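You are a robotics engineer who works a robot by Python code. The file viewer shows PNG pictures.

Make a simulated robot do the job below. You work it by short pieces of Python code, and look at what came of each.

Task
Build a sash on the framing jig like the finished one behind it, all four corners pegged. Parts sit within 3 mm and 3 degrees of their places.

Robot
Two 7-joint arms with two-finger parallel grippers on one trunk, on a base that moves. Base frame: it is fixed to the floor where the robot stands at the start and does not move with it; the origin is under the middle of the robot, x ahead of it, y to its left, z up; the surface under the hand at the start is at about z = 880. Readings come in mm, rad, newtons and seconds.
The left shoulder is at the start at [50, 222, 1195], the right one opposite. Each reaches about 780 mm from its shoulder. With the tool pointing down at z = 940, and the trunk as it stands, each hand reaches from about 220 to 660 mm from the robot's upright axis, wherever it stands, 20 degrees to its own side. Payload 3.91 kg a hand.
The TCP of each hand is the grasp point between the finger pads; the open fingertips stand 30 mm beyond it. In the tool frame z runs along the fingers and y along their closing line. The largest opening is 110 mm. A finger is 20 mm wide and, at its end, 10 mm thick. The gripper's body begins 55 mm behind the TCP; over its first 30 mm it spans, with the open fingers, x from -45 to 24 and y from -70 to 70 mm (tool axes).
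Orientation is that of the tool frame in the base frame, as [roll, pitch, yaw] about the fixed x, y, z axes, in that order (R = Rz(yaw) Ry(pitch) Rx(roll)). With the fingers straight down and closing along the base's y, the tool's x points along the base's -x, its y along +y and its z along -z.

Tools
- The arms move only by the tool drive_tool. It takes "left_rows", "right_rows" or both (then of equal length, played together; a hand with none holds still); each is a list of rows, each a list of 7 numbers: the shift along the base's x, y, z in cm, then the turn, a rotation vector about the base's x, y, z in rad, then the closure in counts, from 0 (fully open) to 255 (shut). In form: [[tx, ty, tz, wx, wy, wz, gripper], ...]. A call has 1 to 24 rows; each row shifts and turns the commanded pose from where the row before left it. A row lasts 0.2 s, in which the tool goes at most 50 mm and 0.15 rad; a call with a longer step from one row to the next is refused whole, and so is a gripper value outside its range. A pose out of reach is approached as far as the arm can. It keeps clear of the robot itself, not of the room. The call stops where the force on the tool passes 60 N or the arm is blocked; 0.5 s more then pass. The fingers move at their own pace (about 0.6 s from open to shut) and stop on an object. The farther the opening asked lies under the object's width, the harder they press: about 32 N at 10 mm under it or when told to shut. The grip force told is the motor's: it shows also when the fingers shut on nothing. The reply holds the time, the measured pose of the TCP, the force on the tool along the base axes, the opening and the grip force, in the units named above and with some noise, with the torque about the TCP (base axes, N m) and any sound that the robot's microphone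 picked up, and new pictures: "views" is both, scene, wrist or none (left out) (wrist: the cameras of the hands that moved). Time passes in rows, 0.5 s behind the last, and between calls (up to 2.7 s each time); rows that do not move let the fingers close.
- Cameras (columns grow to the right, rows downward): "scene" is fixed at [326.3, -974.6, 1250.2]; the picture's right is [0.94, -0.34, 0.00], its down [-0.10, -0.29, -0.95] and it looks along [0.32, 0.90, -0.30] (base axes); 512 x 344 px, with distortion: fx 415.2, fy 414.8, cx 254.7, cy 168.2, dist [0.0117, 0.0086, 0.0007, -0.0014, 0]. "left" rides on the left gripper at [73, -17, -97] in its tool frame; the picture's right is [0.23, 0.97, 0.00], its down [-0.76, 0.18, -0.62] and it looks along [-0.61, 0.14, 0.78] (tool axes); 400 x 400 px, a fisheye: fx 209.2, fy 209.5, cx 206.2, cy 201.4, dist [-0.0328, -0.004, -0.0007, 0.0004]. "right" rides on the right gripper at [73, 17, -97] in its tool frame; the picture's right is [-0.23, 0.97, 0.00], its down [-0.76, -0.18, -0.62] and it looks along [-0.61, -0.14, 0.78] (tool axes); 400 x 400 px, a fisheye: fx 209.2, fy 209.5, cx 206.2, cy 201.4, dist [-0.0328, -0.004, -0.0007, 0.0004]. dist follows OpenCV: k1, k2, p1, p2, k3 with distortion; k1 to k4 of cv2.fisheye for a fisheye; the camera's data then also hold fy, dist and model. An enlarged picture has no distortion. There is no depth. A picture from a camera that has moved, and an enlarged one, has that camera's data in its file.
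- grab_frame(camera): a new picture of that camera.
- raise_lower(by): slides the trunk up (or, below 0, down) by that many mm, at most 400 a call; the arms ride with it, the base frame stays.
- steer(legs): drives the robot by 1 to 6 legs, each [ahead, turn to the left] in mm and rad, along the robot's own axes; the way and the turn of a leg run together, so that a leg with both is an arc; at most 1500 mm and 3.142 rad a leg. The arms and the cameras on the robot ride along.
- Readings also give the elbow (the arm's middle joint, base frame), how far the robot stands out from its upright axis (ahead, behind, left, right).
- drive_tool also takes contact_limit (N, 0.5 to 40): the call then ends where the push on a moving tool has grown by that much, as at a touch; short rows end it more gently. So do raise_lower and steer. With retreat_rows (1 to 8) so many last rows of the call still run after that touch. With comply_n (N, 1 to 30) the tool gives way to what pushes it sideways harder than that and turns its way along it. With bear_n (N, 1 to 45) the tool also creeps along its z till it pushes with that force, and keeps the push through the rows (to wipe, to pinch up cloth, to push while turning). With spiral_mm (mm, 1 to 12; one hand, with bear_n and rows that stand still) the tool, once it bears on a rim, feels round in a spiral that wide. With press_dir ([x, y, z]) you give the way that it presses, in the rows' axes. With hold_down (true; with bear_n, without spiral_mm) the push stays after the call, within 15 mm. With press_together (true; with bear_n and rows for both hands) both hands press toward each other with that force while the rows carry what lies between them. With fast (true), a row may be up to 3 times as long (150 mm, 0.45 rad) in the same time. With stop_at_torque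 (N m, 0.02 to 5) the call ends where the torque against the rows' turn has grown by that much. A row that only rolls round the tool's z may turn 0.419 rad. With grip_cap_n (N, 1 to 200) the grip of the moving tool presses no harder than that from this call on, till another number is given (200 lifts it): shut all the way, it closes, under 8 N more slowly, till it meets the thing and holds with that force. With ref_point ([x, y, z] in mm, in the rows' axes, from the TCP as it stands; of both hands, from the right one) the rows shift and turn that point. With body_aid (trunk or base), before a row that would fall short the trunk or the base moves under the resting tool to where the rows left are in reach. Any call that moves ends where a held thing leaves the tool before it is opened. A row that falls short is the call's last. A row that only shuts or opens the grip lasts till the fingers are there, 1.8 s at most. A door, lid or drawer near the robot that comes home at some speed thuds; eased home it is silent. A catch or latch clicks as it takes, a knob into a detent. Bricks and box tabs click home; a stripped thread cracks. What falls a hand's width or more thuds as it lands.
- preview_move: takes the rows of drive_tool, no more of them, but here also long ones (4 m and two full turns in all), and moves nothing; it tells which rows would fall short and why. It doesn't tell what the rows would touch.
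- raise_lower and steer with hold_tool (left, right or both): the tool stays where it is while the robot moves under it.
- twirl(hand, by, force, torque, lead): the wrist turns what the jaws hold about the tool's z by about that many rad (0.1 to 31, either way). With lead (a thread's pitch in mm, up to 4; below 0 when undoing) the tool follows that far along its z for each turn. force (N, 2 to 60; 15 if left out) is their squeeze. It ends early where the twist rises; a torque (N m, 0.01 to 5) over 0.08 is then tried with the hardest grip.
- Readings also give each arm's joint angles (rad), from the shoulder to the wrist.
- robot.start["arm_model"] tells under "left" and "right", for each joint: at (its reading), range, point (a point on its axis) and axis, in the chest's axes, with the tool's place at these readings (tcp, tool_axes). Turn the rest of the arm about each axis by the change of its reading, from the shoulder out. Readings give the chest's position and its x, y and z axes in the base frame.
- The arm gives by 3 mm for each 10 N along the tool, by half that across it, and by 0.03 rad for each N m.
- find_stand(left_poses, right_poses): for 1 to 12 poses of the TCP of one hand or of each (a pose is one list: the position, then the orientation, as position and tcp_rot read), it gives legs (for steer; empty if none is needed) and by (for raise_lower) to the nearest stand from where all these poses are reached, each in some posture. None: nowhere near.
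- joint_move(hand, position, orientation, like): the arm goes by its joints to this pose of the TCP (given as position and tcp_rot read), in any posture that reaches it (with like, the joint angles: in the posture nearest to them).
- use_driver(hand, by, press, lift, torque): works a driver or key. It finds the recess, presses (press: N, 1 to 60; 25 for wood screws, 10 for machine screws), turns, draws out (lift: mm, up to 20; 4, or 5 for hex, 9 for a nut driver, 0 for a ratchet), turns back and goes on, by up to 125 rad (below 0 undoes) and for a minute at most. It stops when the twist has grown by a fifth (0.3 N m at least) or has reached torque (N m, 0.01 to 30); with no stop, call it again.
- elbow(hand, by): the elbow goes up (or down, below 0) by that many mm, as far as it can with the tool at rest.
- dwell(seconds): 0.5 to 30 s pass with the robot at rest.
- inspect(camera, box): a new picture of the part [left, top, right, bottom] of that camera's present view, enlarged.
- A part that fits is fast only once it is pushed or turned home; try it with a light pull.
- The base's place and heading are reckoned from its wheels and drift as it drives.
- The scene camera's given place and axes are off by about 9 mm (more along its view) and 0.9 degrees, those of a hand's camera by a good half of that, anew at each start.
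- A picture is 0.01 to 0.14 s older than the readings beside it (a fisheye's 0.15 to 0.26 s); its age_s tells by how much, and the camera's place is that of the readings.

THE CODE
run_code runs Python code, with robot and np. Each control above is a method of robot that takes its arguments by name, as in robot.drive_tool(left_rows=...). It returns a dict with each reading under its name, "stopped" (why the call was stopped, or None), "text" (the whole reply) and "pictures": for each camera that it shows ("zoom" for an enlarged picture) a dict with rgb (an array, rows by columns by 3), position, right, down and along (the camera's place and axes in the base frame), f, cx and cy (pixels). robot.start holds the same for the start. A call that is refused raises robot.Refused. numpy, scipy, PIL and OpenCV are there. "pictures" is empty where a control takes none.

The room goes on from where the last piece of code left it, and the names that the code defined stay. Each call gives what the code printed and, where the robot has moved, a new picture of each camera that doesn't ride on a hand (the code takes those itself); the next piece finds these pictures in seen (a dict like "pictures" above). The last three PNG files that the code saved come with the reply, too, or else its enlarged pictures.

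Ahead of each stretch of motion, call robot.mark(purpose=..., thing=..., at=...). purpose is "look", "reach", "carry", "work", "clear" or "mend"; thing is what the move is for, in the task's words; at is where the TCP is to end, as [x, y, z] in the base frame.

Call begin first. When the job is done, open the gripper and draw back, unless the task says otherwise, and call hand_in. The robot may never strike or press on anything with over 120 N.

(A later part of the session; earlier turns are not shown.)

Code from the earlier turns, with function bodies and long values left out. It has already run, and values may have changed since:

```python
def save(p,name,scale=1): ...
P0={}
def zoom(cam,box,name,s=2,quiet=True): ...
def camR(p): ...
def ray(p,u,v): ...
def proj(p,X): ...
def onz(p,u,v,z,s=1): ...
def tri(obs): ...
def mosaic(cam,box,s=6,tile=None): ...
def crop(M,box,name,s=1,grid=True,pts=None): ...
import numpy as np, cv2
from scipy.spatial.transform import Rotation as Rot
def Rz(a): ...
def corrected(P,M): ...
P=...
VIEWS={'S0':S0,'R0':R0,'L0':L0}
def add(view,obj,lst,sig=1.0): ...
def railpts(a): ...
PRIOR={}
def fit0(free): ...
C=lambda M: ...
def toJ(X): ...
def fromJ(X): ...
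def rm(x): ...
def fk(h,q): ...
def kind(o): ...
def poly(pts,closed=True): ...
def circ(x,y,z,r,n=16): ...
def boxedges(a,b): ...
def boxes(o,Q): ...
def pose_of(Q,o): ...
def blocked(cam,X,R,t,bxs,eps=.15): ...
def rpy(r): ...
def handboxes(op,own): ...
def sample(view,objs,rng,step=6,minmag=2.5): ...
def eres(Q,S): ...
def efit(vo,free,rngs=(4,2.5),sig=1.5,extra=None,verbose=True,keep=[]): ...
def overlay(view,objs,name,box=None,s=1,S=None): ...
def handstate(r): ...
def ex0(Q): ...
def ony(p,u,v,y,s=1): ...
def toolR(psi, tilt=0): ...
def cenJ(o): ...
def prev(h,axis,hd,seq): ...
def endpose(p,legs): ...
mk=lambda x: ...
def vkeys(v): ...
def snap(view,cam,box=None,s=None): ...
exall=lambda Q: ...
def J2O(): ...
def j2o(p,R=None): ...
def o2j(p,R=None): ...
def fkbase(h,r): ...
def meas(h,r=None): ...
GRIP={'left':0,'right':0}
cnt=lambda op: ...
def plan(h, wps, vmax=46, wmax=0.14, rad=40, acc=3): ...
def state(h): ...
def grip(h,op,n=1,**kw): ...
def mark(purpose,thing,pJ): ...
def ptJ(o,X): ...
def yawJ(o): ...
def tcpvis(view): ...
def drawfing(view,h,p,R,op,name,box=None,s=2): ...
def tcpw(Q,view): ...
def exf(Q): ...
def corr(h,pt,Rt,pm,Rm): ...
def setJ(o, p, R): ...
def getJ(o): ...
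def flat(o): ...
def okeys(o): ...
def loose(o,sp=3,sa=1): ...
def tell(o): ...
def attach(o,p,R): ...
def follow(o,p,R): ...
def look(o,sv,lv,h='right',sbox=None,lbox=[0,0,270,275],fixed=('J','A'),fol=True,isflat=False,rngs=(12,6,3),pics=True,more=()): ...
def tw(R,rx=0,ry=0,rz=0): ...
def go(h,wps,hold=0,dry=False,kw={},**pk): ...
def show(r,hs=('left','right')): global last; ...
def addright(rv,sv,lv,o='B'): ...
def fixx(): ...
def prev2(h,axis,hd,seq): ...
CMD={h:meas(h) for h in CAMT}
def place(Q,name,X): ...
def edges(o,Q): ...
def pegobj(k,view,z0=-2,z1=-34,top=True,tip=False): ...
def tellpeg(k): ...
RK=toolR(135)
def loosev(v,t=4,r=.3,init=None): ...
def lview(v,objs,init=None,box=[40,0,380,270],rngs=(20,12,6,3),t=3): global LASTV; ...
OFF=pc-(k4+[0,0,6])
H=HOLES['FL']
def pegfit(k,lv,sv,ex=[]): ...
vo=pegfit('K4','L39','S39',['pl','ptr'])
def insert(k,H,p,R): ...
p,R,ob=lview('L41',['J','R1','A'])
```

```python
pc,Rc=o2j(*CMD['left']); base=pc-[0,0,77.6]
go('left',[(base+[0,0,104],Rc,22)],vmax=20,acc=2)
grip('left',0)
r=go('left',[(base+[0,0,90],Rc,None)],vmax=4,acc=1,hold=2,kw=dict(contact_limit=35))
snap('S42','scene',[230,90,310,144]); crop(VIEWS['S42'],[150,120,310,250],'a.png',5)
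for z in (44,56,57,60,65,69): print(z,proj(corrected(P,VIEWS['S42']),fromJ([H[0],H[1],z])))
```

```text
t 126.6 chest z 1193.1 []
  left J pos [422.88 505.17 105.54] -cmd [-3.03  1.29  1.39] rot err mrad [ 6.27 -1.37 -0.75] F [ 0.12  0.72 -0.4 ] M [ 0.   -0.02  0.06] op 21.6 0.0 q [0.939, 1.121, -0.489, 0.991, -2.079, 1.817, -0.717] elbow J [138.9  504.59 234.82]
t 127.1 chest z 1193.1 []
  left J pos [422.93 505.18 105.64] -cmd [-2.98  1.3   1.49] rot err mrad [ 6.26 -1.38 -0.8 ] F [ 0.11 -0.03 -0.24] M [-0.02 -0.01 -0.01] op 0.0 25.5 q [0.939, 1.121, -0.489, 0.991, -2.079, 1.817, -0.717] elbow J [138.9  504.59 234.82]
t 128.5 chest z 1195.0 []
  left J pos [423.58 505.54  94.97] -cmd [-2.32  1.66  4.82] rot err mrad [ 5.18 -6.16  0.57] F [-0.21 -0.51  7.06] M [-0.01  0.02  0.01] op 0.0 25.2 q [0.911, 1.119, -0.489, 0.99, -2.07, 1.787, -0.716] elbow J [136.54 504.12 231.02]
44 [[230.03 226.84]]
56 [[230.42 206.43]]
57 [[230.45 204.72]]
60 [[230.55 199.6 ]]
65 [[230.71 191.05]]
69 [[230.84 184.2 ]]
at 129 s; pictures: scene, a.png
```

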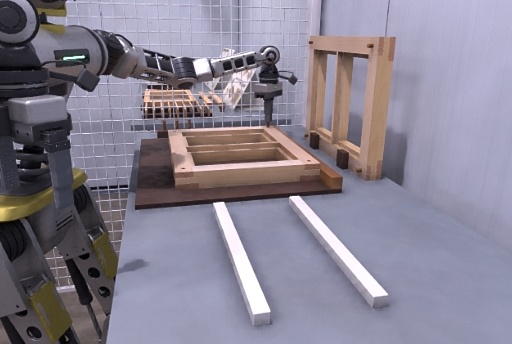

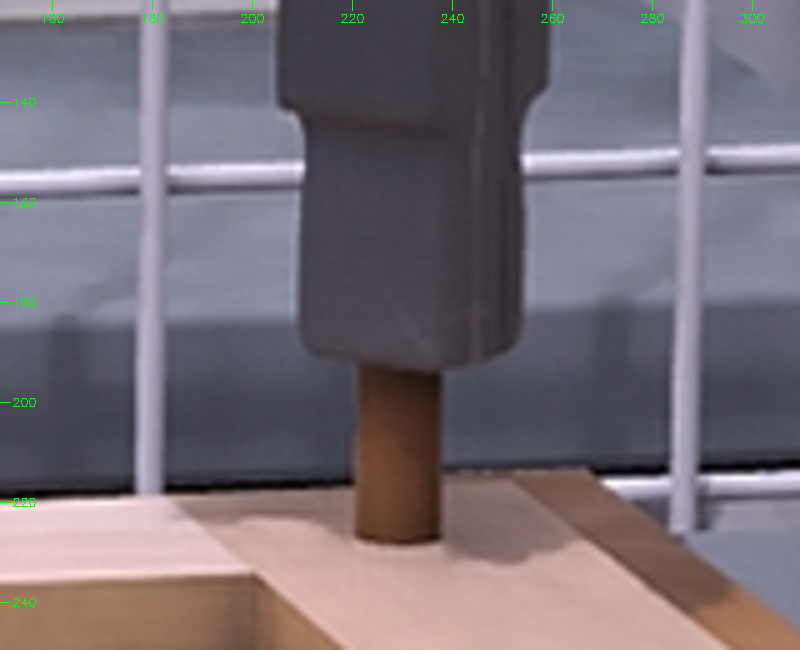

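```python
r=go('left',[(base+[-.5,0,75],Rc,None)],vmax=3,acc=1,hold=3,kw=dict(contact_limit=33))
snap('S43','scene',[230,90,310,144]); crop(VIEWS['S43'],[150,120,310,250],'a.png',5)
```

```text
t 130.5 chest z 1193.7 ['heard: snap']
  left J pos [422.54 504.81  85.38] -cmd [-2.86  0.92 10.23] rot err mrad [  4.82 -10.28   1.28] F [-0.34  0.01 16.71] M [ 0.02  0.06 -0.02] op 0.0 25.0 q [0.887, 1.117, -0.487, 0.986, -2.063, 1.756, -0.716] elbow J [135.12 506.87 228.32]
at 131 s; pictures: scene, a.png
```

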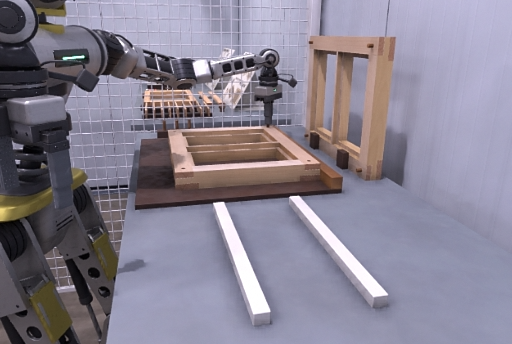

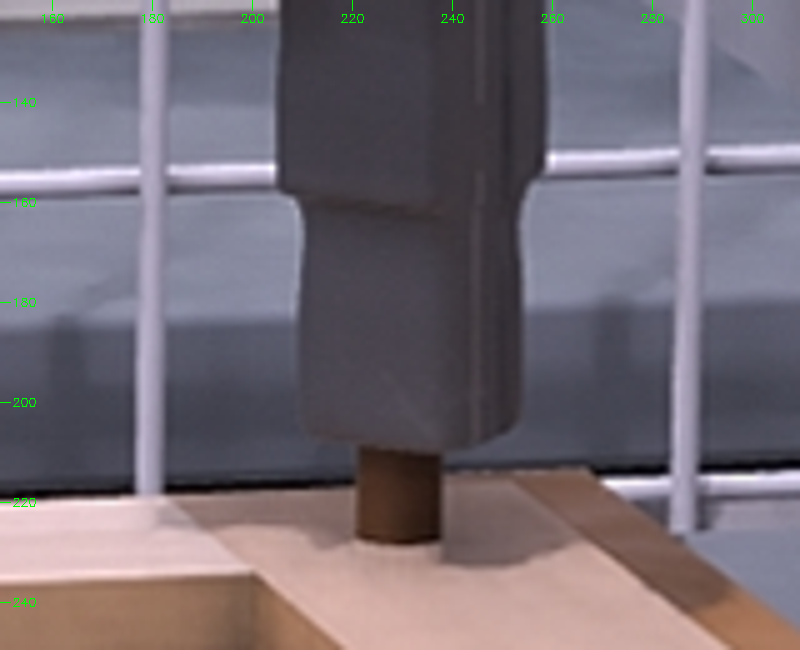

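```python
def pulltest(base,Rc):
    go('left',[(base+[0,0,87],Rc,None)],vmax=12,acc=1)
    go('left',[(base+[0,0,87.3],Rc,20)],vmax=12,acc=1,hold=1)
    r=go('left',[(base+[0,0,76.8],Rc,20)],vmax=5,acc=1,kw=dict(contact_limit=8))
    r=grip('left',0)
    return go('left',[(base+[0,0,79.3],Rc,None)],vmax=3,acc=1,hold=3)
r=pulltest(base,Rc)
snap('S44','scene',[230,90,310,144]); crop(VIEWS['S44'],[150,120,310,250],'a.png',4)
```

```text
t 131.3 chest z 1193.5 []
  left J pos [422.34 506.31  88.25] -cmd [-3.57  2.42  1.1 ] rot err mrad [ 5.58  0.86 -1.06] F [-0.73 -0.69  0.  ] M [-0.01  0.03  0.  ] op 0.0 25.7 q [0.901, 1.117, -0.494, 0.986, -2.065, 1.773, -0.714] elbow J [140.12 507.14 228.72]
t 132.2 chest z 1193.7 []
  left J pos [424.14 505.04  88.09] -cmd [-1.77  1.16  0.64] rot err mrad [ 6.37  0.16 -1.33] F [-0.31  0.07  0.  ] M [ 0.   -0.01 -0.02] op 20.0 0.0 q [0.904, 1.115, -0.496, 0.983, -2.068, 1.775, -0.717] elbow J [135.85 507.46 230.12]
t 133.2 chest z 1193.7 []
  left J pos [422.98 505.24  77.9 ] -cmd [-2.92  1.36  0.95] rot err mrad [ 4.31  0.15 -0.61] F [ 0.72  0.79 -0.5 ] M [0.02 0.   0.01] op 20.0 0.0 q [0.881, 1.112, -0.497, 0.976, -2.061, 1.747, -0.717] elbow J [138.92 505.29 224.82]
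t 133.8 chest z 1193.7 []
  left J pos [422.99 505.15  77.9 ] -cmd [-2.91  1.26  0.95] rot err mrad [ 4.18  0.27 -0.83] F [-0.08  0.08  0.04] M [-0.04 -0.03 -0.01] op 8.6 31.5 q [0.881, 1.112, -0.497, 0.976, -2.061, 1.749, -0.719] elbow J [138.92 505.29 224.82]
t 134.7 chest z 1193.6 []
  left J pos [423.44 505.91  78.25] -cmd [-2.47  2.02 -1.2 ] rot err mrad [ 4.72  3.03 -1.31] F [-0.93 -0.63 -4.29] M [ 0.01  0.06 -0.05] op 8.6 31.8 q [0.885, 1.112, -0.499, 0.976, -2.061, 1.754, -0.717] elbow J [138.37 506.54 224.12]
at 135 s; pictures: scene, a.png
```

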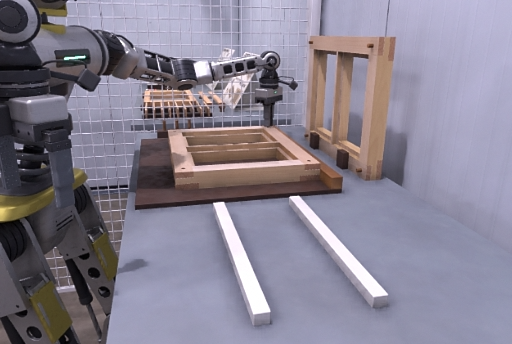

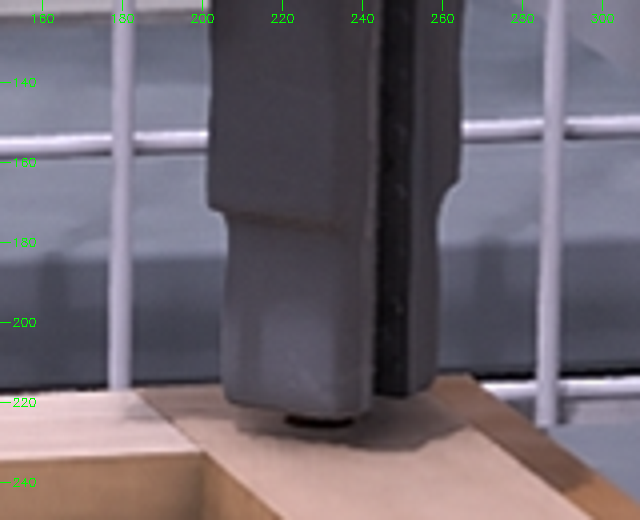

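```python
def nextpeg(k,base,Rc,view):
    mark('clear','peg',base-OFF+[0,0,110])
    go('left',[(base+[0,0,77.5],Rc,28)],vmax=3,acc=1,hold=1)
    kp=getJ(k)[0]; w=[(base+[0,0,112],Rc,30),(kp+OFF+[0,0,62],RKc,30),(kp+OFF+[0,0,6],RKc,28)]
    if not go('left',w,dry=True,rad=20): return
    mark('reach','peg',kp+[0,0,6]); go('left',w,rad=20)
    p,R,ob=lview(view,['J','R1','B',k],init='L38'); print('  off',p-kp); overlay(view,ob,'b.png',None,.7); return p,R
RKc=tw(RK,rx=-1,ry=-4)
p,R=nextpeg('K3',base,Rc,'L45')
snap('S45','scene'); loose('A');loose('B'); efit({'S45':['A','B']},okeys('A')+okeys('B'),rngs=(4,2.5)); tell('A');tell('B'); crop(VIEWS['S45'],[200,60,1250,540],'a.png',1.2)
```

```text
t 135.4 chest z 1193.7 []
  left J pos [423.62 506.16  78.64] -cmd [-2.28  2.28  0.99] rot err mrad [ 4.52  2.68 -1.13] F [-1.17 -0.33  0.9 ] M [ 0.   -0.01 -0.02] op 28.6 0.1 q [0.888, 1.11, -0.499, 0.972, -2.063, 1.752, -0.721] elbow J [138.37 506.54 224.12]
11 rows: every row is in reach
t 137.9 chest z 1193.2 []
  left J pos [166.35 663.72  55.56] -cmd [-2.26  2.29  0.82] rot err mrad [1.6  0.13 1.53] F [-0.71  0.02 -0.2 ] M [-0.01  0.03  0.01] op 28.6 0.0 q [0.67, 2.143, -1.471, 1.634, -1.058, 0.901, -1.044] elbow J [-52.46 586.53 413.62]
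J n98 0.33; R1 n48 0.38; B n40 0.24; K3@L45 n56 0.67; [-0.22  0.08 -0.13  5.93 -3.42  0.85]
  vis [172.26 661.5   56.72] [-3.21 -3.47 -1.61]
  off [-0.27  0.64  7.18]
S45/A n220 0.10; S45/B n244 0.13;
A.x=846.95(0.10); A.y=148.18(0.32); A.a=83.71(0.04); B.x=488.83(0.07); B.y=187.68(0.33); B.a=-96.25(0.03)
  A origin [450.89 300.18   0.  ] ends [450.98 530.59   0.  ] [450.81  69.77   0.  ] yaw 89.98 inner edge rise 0.00
  B origin [ 90.59 300.36   0.  ] ends [90.64 69.95  0.  ] [ 90.54 530.77   0.  ] yaw 270.01 inner edge rise 0.00
at 138 s; pictures: scene, b.png, a.png
```

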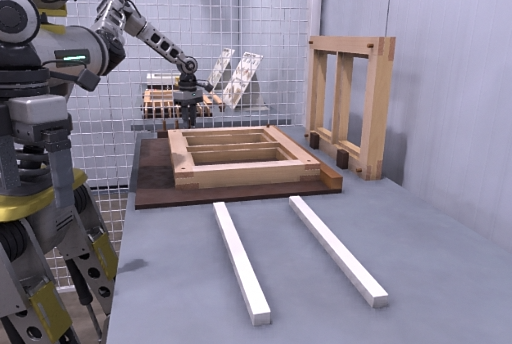

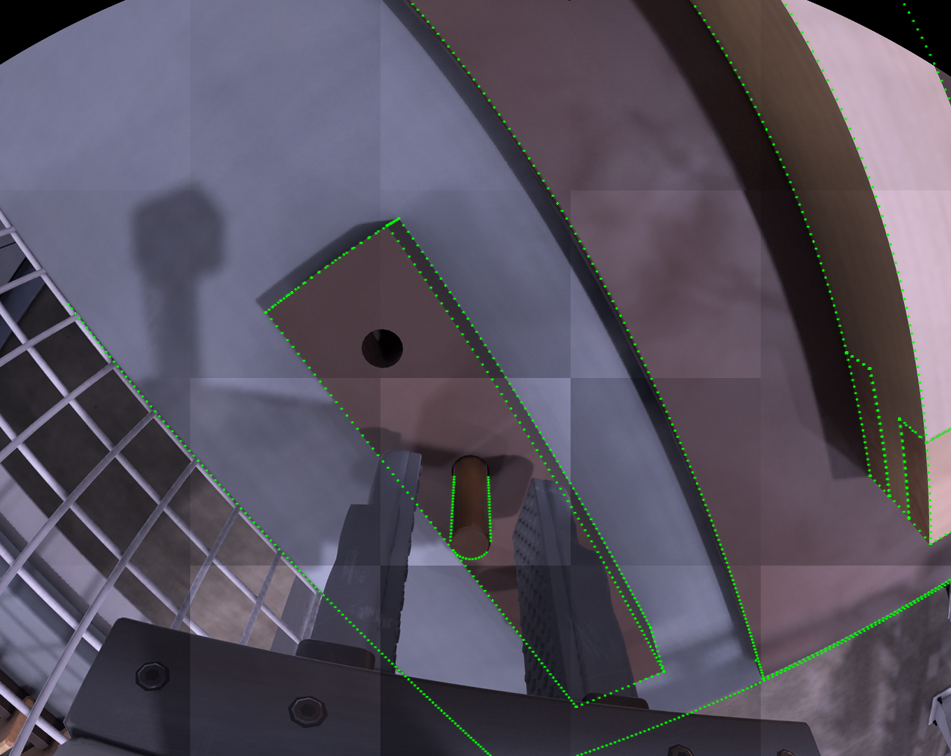

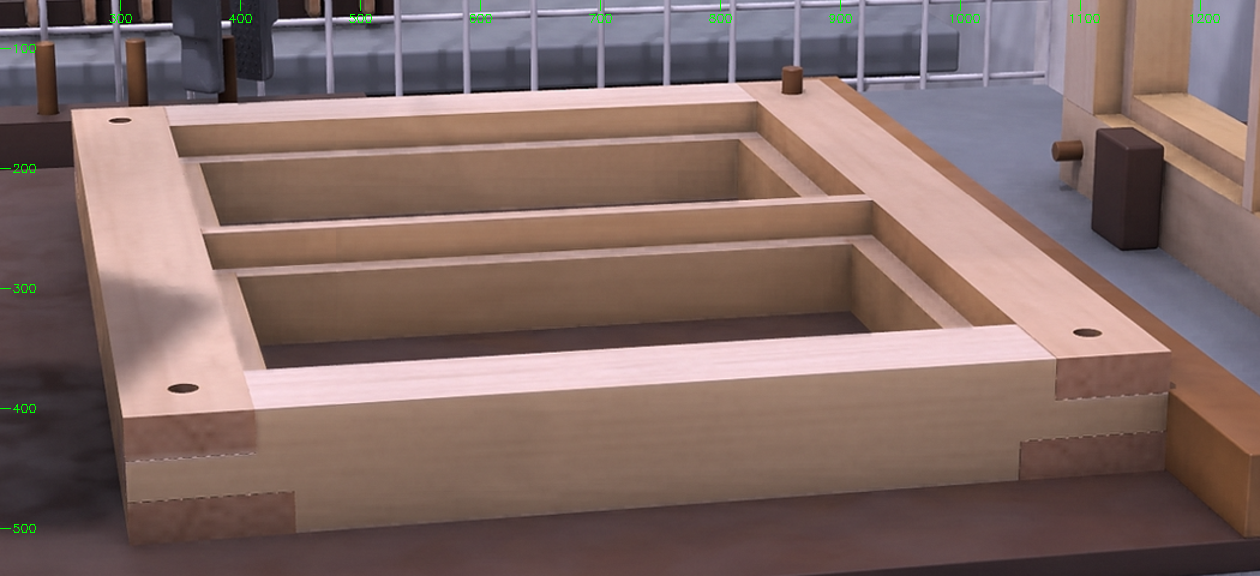

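```python
def holes(): return {'NL':ptJ('B',[-P['L']/2+P['hu'],P['hv'],P['T']]),'NR':ptJ('B',[P['L']/2-P['hu'],P['hv'],P['T']]),'FL':ptJ('A',[P['L']/2-P['hu'],P['hv'],P['T']]),'FR':ptJ('A',[-P['L']/2+P['hu'],P['hv'],P['T']])}
def sbox(H):
    u,v=proj(corrected(P,dict(P0['scene'],cam='scene')),fromJ(H+[0,0,25]))[0]; return [int(u)-20,int(v)-18,int(u)+20,int(v)+18]
def carrypeg(k,hole,p,R,objs,n):
    r=grip('left',0); attach(k,p-[0,0,3],R); H=holes()[hole]; pc,Rc=o2j(*CMD['left'])
    w=[(pc+[0,0,80],Rc,None),(H+OFF+[0,0,92],tw(RK,rx=-2),None),(H+OFF+[0,0,76],tw(RK,rx=-2),None)]
    if hole=='NR': w.insert(1,(np.array([215,310,136.]),Rc,None))
    assert 6<r['left_opening']<11 and go('left',w,dry=True,rad=15)
    mark('carry','peg',H+[0,0,62]); r=go('left',w,vmax=44,acc=3,rad=15 if hole!='NR' else 22); assert not r['stopped']
    p,R,ob=lview('L%d'%n,objs); follow(k,p,R); snap('S%d'%n,'scene',sbox(H))
    vo=pegfit(k,'L%d'%n,'S%d'%n); print('  hole',H)
    overlay('L%d'%n,vo['L%d'%n]+ob,'a.png',[450,400,950,850],2); overlay('S%d'%n,vo['S%d'%n]+objs[-1:],'b.png',None,4)
    return H,p,R
P['pl']=56.3
H,p,R=carrypeg('K3','FR',p,R,['J','R2','A'],46)
```

```text
t 138.4 chest z 1193.2 []
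  left J pos [166.25 663.66  55.62] -cmd [-2.37  2.23  0.88] rot err mrad [1.64 0.33 1.54] F [ 0.21 -0.09  0.27] M [-0.02  0.03 -0.03] op 8.3 32.6 q [0.67, 2.145, -1.471, 1.634, -1.058, 0.901, -1.044] elbow J [-52.46 586.53 413.62]
18 rows: every row is in reach
t 143.9 chest z 1193.6 []
  left J pos [425.69  98.12 119.65] -cmd [-0.22  0.66  0.44] rot err mrad [ 6.28 -0.33  1.02] F [ 0.17 -0.58 -0.5 ] M [-0.02  0.04  0.01] op 8.3 32.0 q [1.515, 0.436, -1.403, 0.899, -1.703, 1.656, 0.073] elbow J [220.38 301.78 288.62]
J n93 0.59; R2 n81 0.25; A n93 0.38; [ 0.25 -0.43 -0.03  5.46 -3.18  4.13]
  vis [432.61  95.74 123.05] [ 9.06 -5.81  0.18]
L46/K3@L46 n32 0.15; S46/K3@S46 n20 0.32;
K3.x=806.76(0.13); K3.y=-53.13(0.13); K3.z=1010.88(0.16); K3.rx=0.18(0.15); K3.ry=-0.66(0.13)
  K3 top [432.91  95.68 118.8 ] tip [433.56  95.86  62.51] lean mrad [-11.56  -3.13]
  hole [429.83  96.88  44.01]
at 144 s; pictures: scene, a.png, b.png
```

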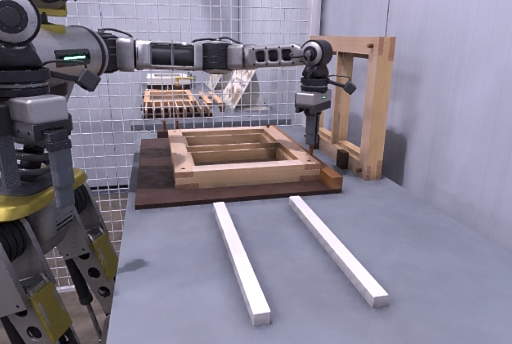

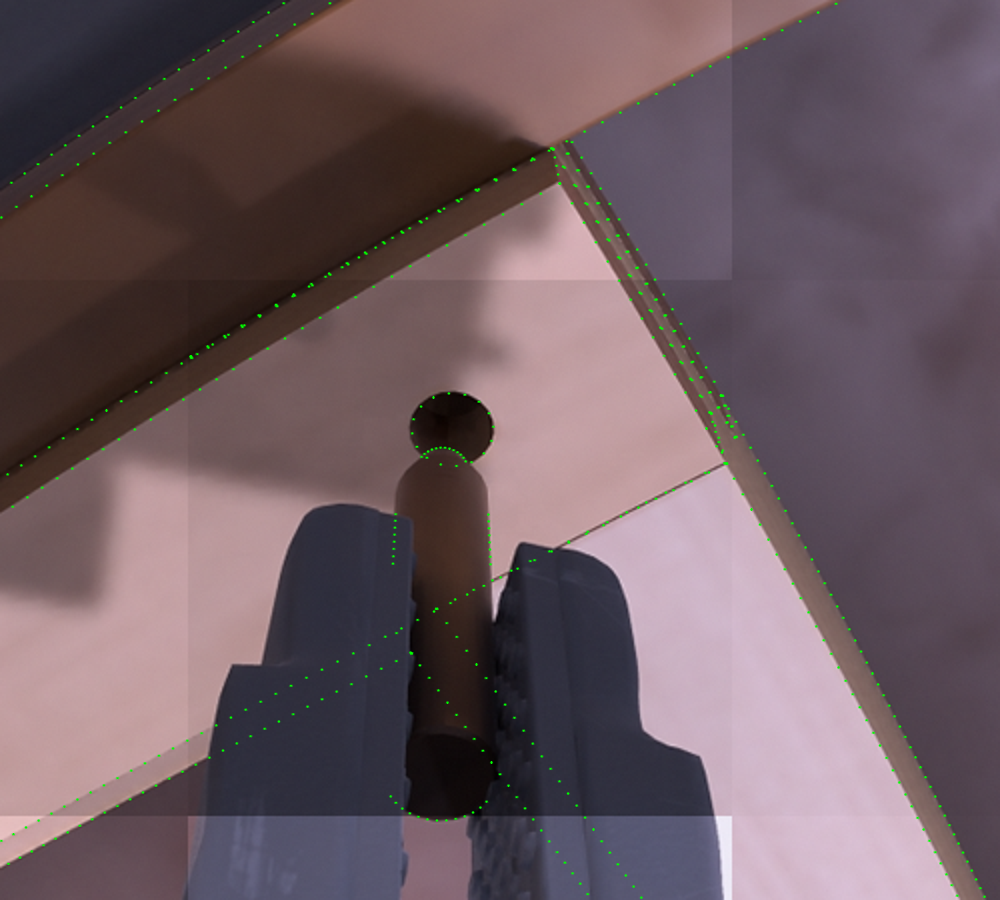

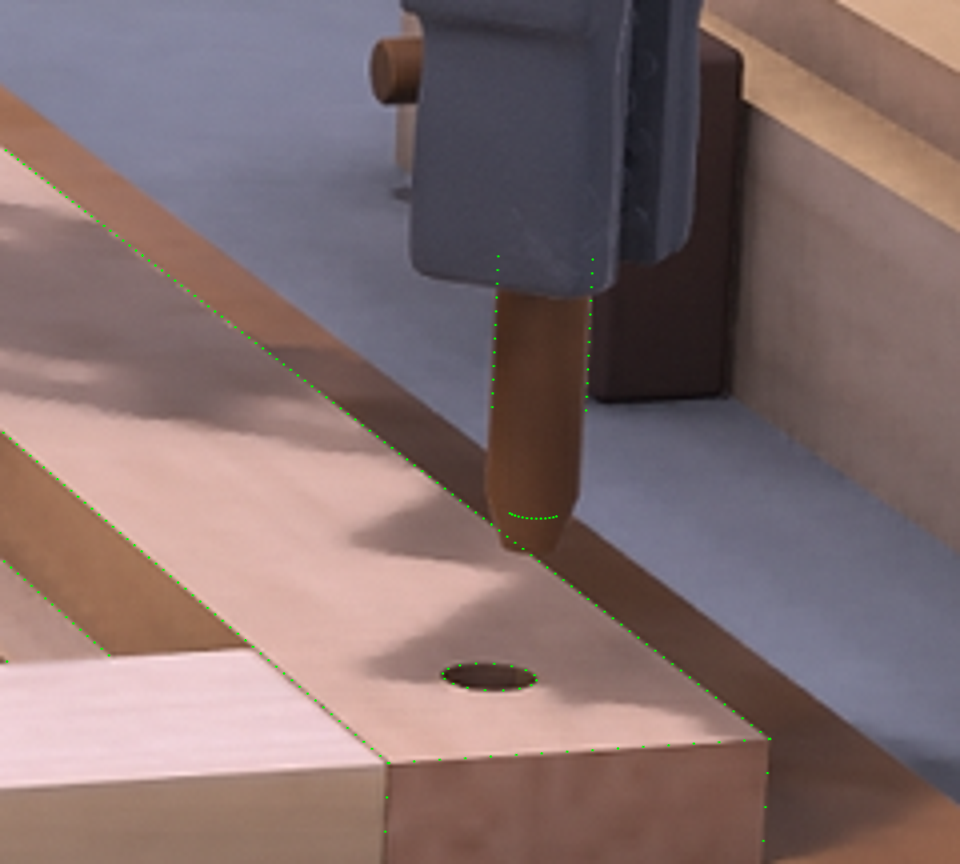

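```python
def refit(v,objs,init):
    loosev(v,1.5,.08,init); PRIOR[v+'.t2']=(init[2],.15)
    for i in range(3): P[v+'.r%d'%i]=0
    S=efit({v:objs},vkeys(v),rngs=(10,5,2.5)); p,R=tcpvis(v); print('  vis',p,Rot.from_matrix(R@RK.T).as_rotvec()*1e3); return p,R
p,R=refit('L46',['J','R2','A'],[6,-3,.5])
follow('K3',p,R); vo=pegfit('K3','L46','S46')
overlay('L46',vo['L46']+['J','R2','A'],'a.png',None,.9); overlay('S46',vo['S46']+['A'],'b.png',None,3)
```

```text
L46/J n77 0.49; L46/R2 n81 0.12; L46/A n90 0.68;
L46.r0=0.03(0.07); L46.r1=0.03(0.06); L46.r2=-0.00(0.03); L46.t0=6.02(0.25); L46.t1=-2.00(0.26); L46.t2=0.58(0.14)
  vis [432.28  96.49 119.79] [4.4  1.83 0.63]
L46/K3@L46 n32 0.20; S46/K3@S46 n25 0.28;
K3.x=807.34(0.12); K3.y=-53.11(0.13); K3.z=1009.08(0.15); K3.rx=0.19(0.16); K3.ry=0.21(0.13)
  K3 top [433.49  95.76 117.  ] tip [433.28  95.95  60.7 ] lean mrad [ 3.65 -3.25]
at 144 s; pictures: a.png, b.png
```

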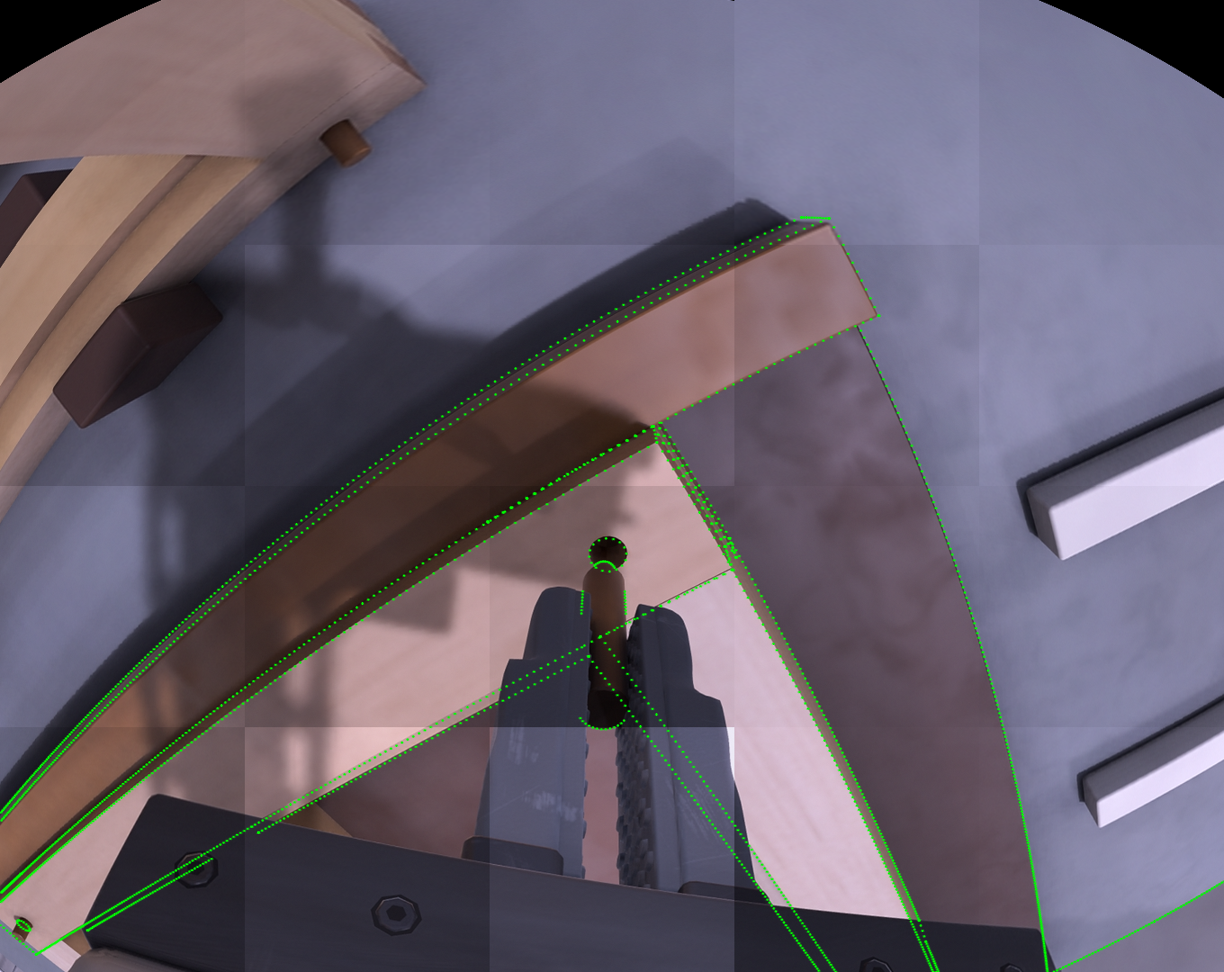

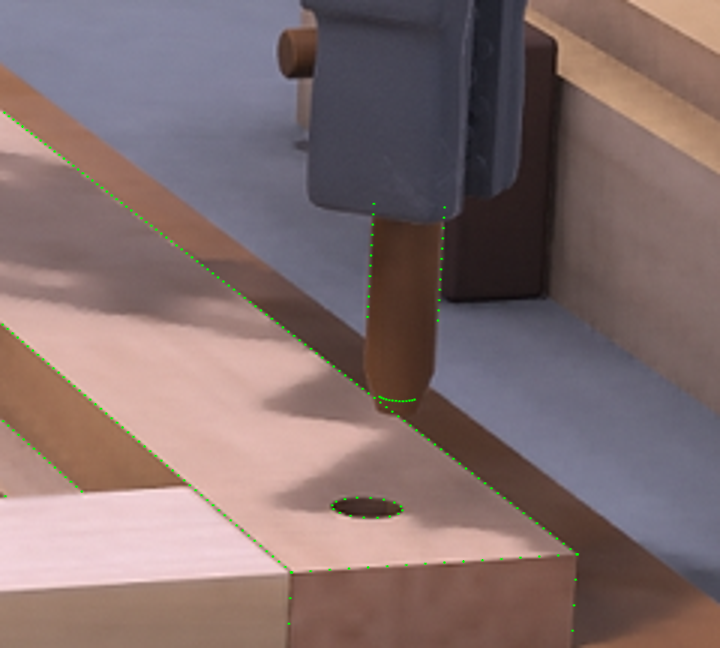

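```python
top,Rp=getJ('K3'); DL=corrected(P,VIEWS['L46']); uv=proj(DL,fromJ(top-Rp[:,2]*P['pl']))[0]
X,e=tri([(DL,*uv,1),(corrected(P,VIEWS['S46']),132.0,135.7,1)]); tip=toJ(X)[0]; print(tip,e,H, 'TCP-tip',p-tip)
setJ('K3',tip+[0,0,P['pl']],Rot.from_rotvec([.003,-.002,0]).as_matrix())
loose('K3',.5,.5); hs=[VIEWS[v].pop('hands') for v in ('L46','S46')]
vo={'L46':[pegobj('K3','L46',z0=-36,z1=-47,top=True,tip=True)],'S46':[pegobj('K3','S46',z0=-29,z1=-47,top=False,tip=True)]}
efit(vo,[q for q in okeys('K3') if q[-2:]!='.a'],rngs=(2.5,2),sig=.7); tellpeg('K3')
overlay('L46',vo['L46']+['A'],'a.png',[560,540,800,830],2.5); overlay('S46',vo['S46']+['A'],'b.png',None,3)
```

```text
[432.94  96.17  58.96] [0.42 0.42] [429.83  96.88  44.01] TCP-tip [-0.67  0.32 60.83]
L46/K3@L46 n20 0.18; S46/K3@S46 n35 0.26;
K3.x=807.03(0.13); K3.y=-52.99(0.22); K3.z=1006.92(0.11); K3.rx=0.09(0.29); K3.ry=-0.26(0.19)
  K3 top [433.17  95.85 114.85] tip [433.42  95.94  58.55] lean mrad [-4.56 -1.59]
at 144 s; pictures: a.png, b.png
```

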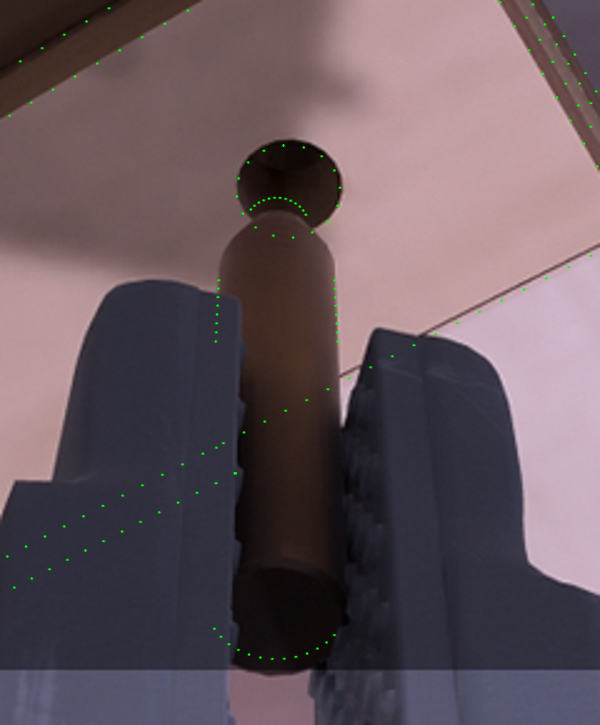

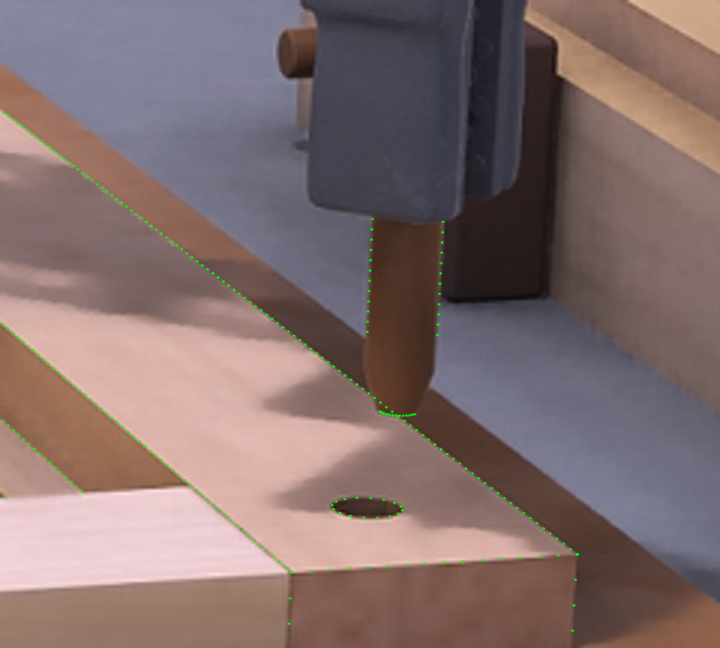

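```python
for v,h in zip(('L46','S46'),hs): VIEWS[v]['hands']=h
P['fw']=29.2; PRIOR['fw']=(29.2,.5); PRIOR['fh']=(29.8,.5)
loosev('L46',1.5,.1,[6,-2.3,.5]); PRIOR['L46.t2']=(.5,.4)
efit({'L46':['A','R2']},vkeys('L46'),rngs=(6,3)); efit({'L46':['A','R2','J']},vkeys('L46')+['fw','fh'],rngs=(4,2.5))
p,R=tcpvis('L46'); print(p,Rot.from_matrix(R@RK.T).as_rotvec()*1e3)
DL=corrected(P,VIEWS['L46']); print('hole px',proj(DL,fromJ(H)))
X,e=tri([(DL,670.7,635.3,1),(corrected(P,VIEWS['S46']),132.0,135.7,1)]); tip=toJ(X)[0]; print(tip,e,'TCP-tip',p-tip)
def pegfine(k,lv,sv):
    loose(k,.7,.5); hs=[VIEWS[v].pop('hands') for v in (lv,sv)]
    vo={lv:[pegobj(k,lv,z0=-40,z1=-47,top=True,tip=True)],sv:[pegobj(k,sv,z0=-30,z1=-47,top=False,tip=True)]}
    efit(vo,[q for q in okeys(k) if q[-2:]!='.a'],rngs=(4,2.5),sig=.7); tellpeg(k)
    for v,h in zip((lv,sv),hs): VIEWS[v]['hands']=h
    return vo
setJ('K3',tip+[0,0,P['pl']],np.eye(3)); vo=pegfine('K3','L46','S46')
overlay('L46',vo['L46']+['A'],'a.png',[560,540,800,830],2.5); overlay('S46',vo['S46']+['A'],'b.png',None,3)
```

```text
L46/A n92 0.45; L46/R2 n80 0.13;
L46.r0=0.08(0.08); L46.r1=0.04(0.09); L46.r2=0.02(0.03); L46.t0=5.95(0.37); L46.t1=-2.10(0.31); L46.t2=0.78(0.37)
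L46/A n93 0.41; L46/R2 n72 0.08; L46/J n95 0.36;
L46.r0=0.06(0.08); L46.r1=0.04(0.07); L46.r2=0.01(0.02); L46.t0=5.97(0.27); L46.t1=-2.09(0.31); L46.t2=0.87(0.30); fw=28.70(0.16); fh=29.99(0.40)
[432.23  96.43 120.11] [4.94 1.91 0.82]
hole px [[674.68 615.57]]
[432.79  96.15  59.06] [0.57 0.57] TCP-tip [-0.57  0.28 61.05]
L46/K3@L46 n29 0.21; S46/K3@S46 n23 0.24;
K3.x=807.21(0.12); K3.y=-53.12(0.13); K3.z=1009.31(0.15); K3.rx=0.18(0.15); K3.ry=0.14(0.13)
  K3 top [433.36  95.74 117.23] tip [433.22  95.92  60.93] lean mrad [ 2.47 -3.08]
at 144 s; pictures: a.png, b.png
```

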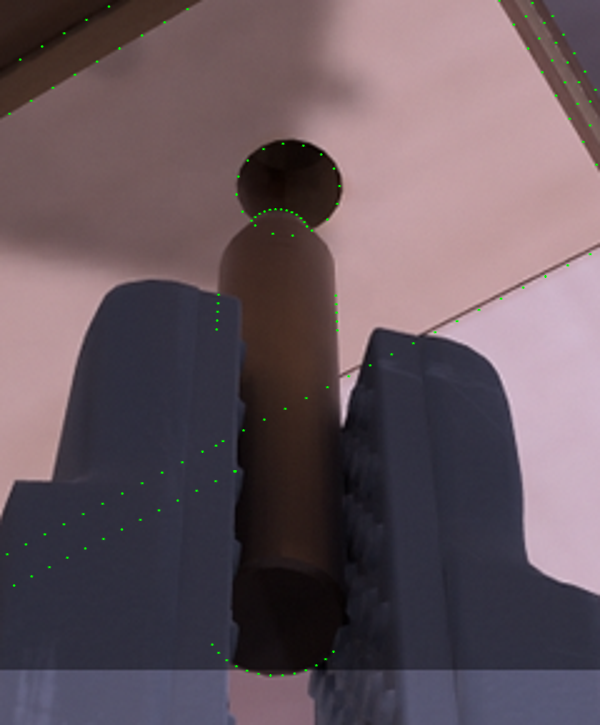

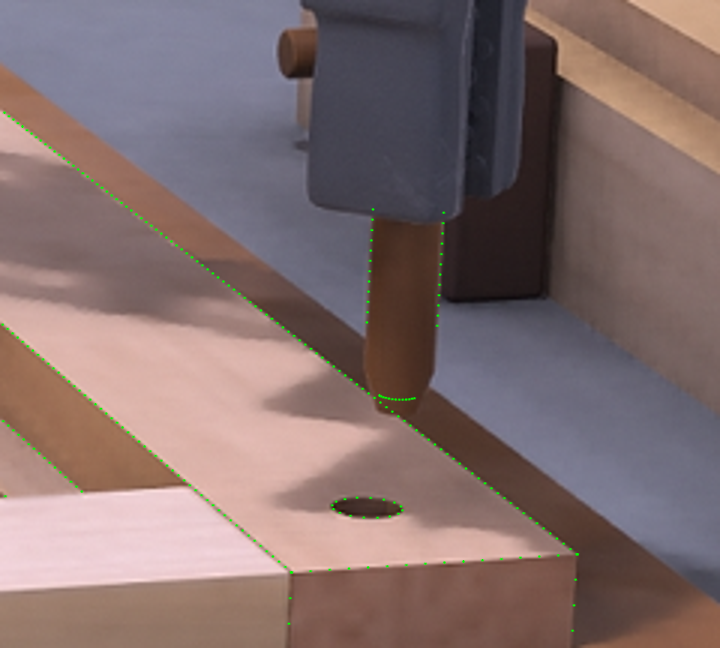

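```python
setJ('K3',np.array([432.95,96.2,59+P['pl']]),Rot.from_rotvec([.003,0,0]).as_matrix()); p[2]=119.3
r=insert('K3',H,p,R)
snap('S47','scene',sbox(H)); crop(VIEWS['S47'],[0,0,240,216],'a.png',3)
p,R,ob=lview('L47',['J','R2','A'],t=1.5,rngs=(10,6,3)); overlay('L47',ob,'b.png',[450,400,950,850],1.5)
```

```text
t 146.1 chest z 1193.6 []
  left J pos [420.49  99.52  77.38] -cmd [-2.3   1.42  0.47] rot err mrad [ 8.46 -2.32  1.34] F [2.48 0.28 1.3 ] M [-0.01 -0.07  0.01] op 8.3 32.2 q [1.442, 0.454, -1.419, 0.935, -1.724, 1.58, 0.094] elbow J [219.62 308.54 269.32]
J n73 0.57; R2 n50 0.17; A n51 0.33; [ 0.03  0.01 -0.12  7.49 -3.33 -0.94]
  vis [427.89  97.13  76.29] [ 4.55 -1.1  -0.75]
at 146 s; pictures: scene, a.png, b.png
```

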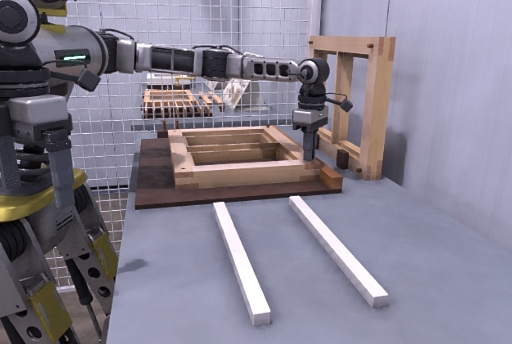

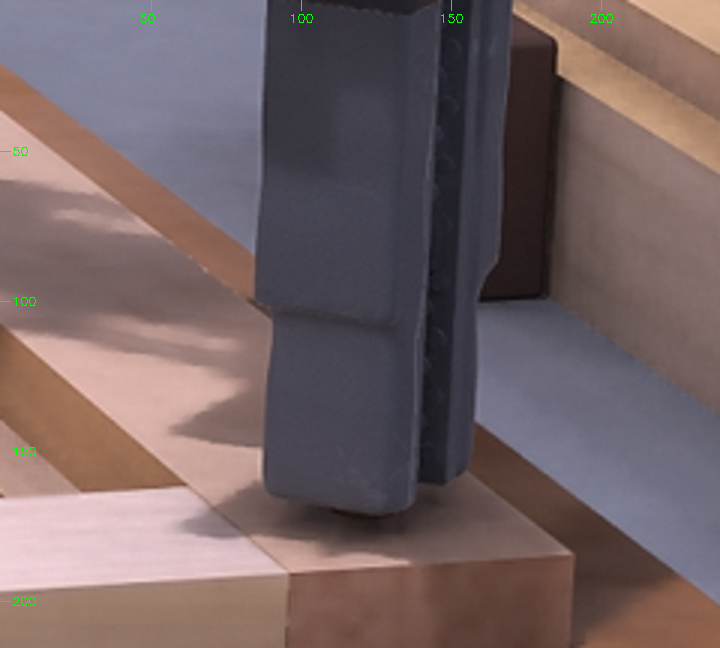

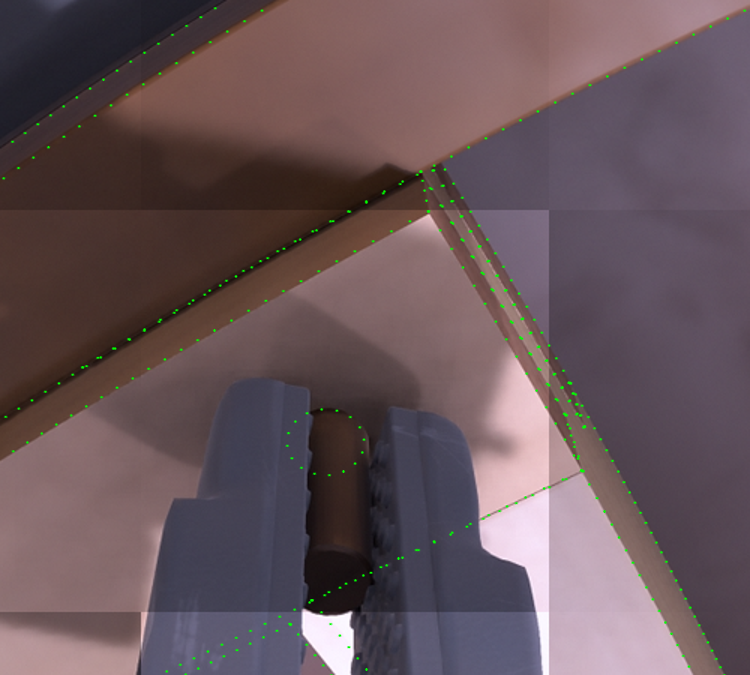

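```python
def rel(h,steps,**kw):
    # steps: (dx,dy,dz in J, opening)
    A,_=J2O(); rows=[[float(v) for v in [*(A@np.array(s[:3],float)/10),0,0,0,round(cnt(s[3]))]] for s in steps]
    r=robot.drive_tool(**{h+'_rows':rows},**kw); show(r,()); GRIP[h]=rows[-1][6]
    CMD[h]=meas(h) if r['stopped'] else (CMD[h][0]+np.sum([w[:3] for w in rows],0)*10,CMD[h][1]); state(h); return r
def presshome(dxy,znow):
    pc,Rc=o2j(*CMD['left']); base=pc+[dxy[0],dxy[1],-znow]; up=104-znow
    rel('left',[(dxy[0],dxy[1],0,22),(0,0,0,22),(0,0,up*.4,22),(0,0,up*.6,22),(0,0,0,22),(0,0,0,0)])
    r=go('left',[(base+[-.3,0,75],Rc,None)],vmax=3.5,acc=1,hold=2,kw=dict(contact_limit=33))
    return base,Rc,r
def pulltest(base):
    r=rel('left',[(.3,0,12,0),(0,0,0,20),(0,0,-5.2,20),(0,0,-5,20),(0,0,0,20),(0,0,0,0),(0,0,2.5,0),(0,0,0,0),(0,0,0,0),(0,0,0,0)]); return r
base,Rc,r=presshome((1.5,0),76.8)
if 'snap' in r['text']: r=pulltest(base)
snap('S48','scene',sbox(H)); crop(VIEWS['S48'],[0,0,240,216],'a.png',3)
```

```text
t 148.3 chest z 1193.6 []
  left J pos [421.96  99.28 105.19] -cmd [-2.33  1.18  1.07] rot err mrad [ 0.63 -0.57  0.86] F [-0.02  0.05  0.22] M [0.02 0.01 0.04] op 0.1 22.2 q [1.485, 0.457, -1.405, 0.934, -1.707, 1.623, 0.089] elbow J [220.04 307.48 281.52]
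t 150.7 chest z 1193.3 ['heard: snap']
  left J pos [422.11  98.76  85.07] -cmd [-1.88  0.66  9.96] rot err mrad [ 2.78 -3.81 -0.06] F [-1.41  0.3  16.65] M [0.01 0.1  0.  ] op 0.1 21.4 q [1.454, 0.445, -1.414, 0.913, -1.719, 1.588, 0.08] elbow J [221.56 307.35 270.92]
t 153.3 chest z 1193.3 []
  left J pos [420.86  99.77  78.08] -cmd [-3.42  1.66 -1.33] rot err mrad [2.28 1.52 0.46] F [-0.26 -1.1  -4.16] M [-0.11  0.08 -0.03] op 8.5 32.5 q [1.442, 0.452, -1.417, 0.922, -1.721, 1.578, 0.082] elbow J [222.72 306.88 270.52]
at 153 s; pictures: scene, a.png
```

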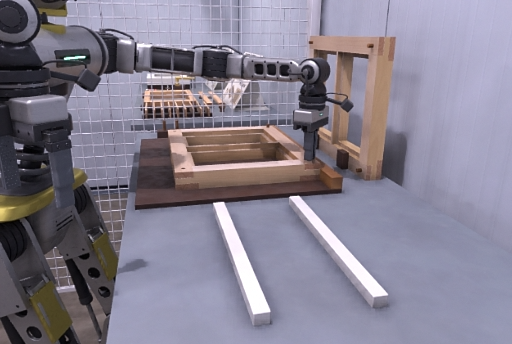

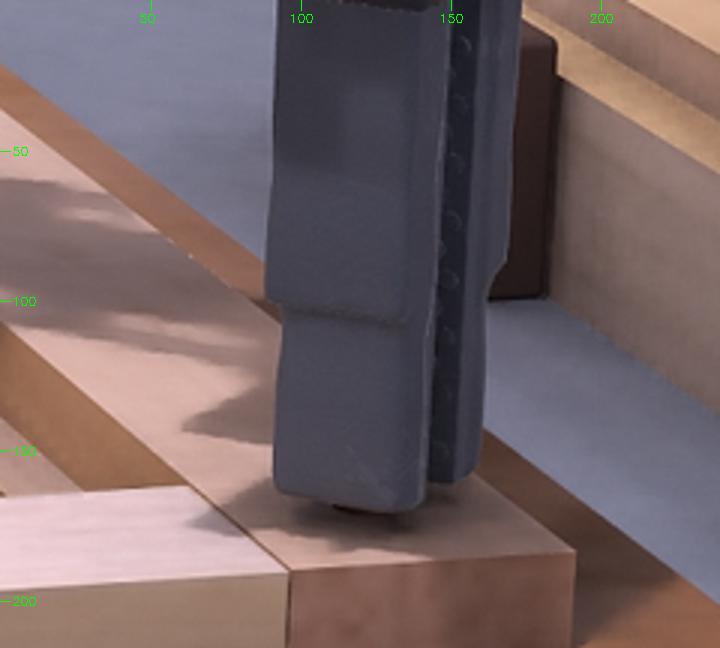

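```python
p,R=nextpeg('K2',base,Rc,'L49')
snap('S49','scene'); loose('A');loose('B'); efit({'S49':['A','B']},okeys('A')+okeys('B'),rngs=(4,2.5)); tell('A');tell('B'); crop(VIEWS['S49'],[200,60,1250,540],'a.png',1.3)
```

```text
t 154.0 chest z 1193.4 []
  left J pos [421.56  99.37  78.1 ] -cmd [-2.72  1.27  0.49] rot err mrad [1.98 2.27 0.88] F [-0.1  -0.01 -0.2 ] M [0.02 0.   0.01] op 28.0 0.1 q [1.443, 0.45, -1.417, 0.918, -1.719, 1.578, 0.08] elbow J [221.69 303.54 269.42]
18 rows: every row is in reach
t 158.1 chest z 1193.8 []
  left J pos [121.86 663.57  54.5 ] -cmd [-1.53  2.36 -0.18] rot err mrad [ 0.72  0.47 -0.46] F [ 0.87  0.3  -0.3 ] M [-0.01  0.02  0.02] op 28.0 0.1 q [1.456, 2.3, -1.744, 1.747, -1.539, 1.3, -0.944] elbow J [-152.23  600.98  319.32]
J n113 0.18; R1 n37 0.37; B n40 0.22; K2@L49 n57 1.16; [ 0.08 -0.05 -0.06  5.03 -2.36 -2.18]
  vis [126.26 661.85  52.04] [ 1.98 -4.5  -1.31]
  off [-1.04  1.21  2.55]
S49/A n215 0.11; S49/B n247 0.14;
A.x=846.94(0.11); A.y=148.43(0.35); A.a=83.71(0.04); B.x=488.74(0.07); B.y=187.74(0.33); B.a=-96.27(0.03)
  A origin [450.85 300.43   0.  ] ends [450.95 530.84   0.  ] [450.75  70.02   0.  ] yaw 89.97 inner edge rise 0.00
  B origin [ 90.5 300.4   0. ] ends [90.48 69.99  0.  ] [ 90.53 530.81   0.  ] yaw 269.99 inner edge rise 0.00
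at 158 s; pictures: scene, b.png, a.png
```

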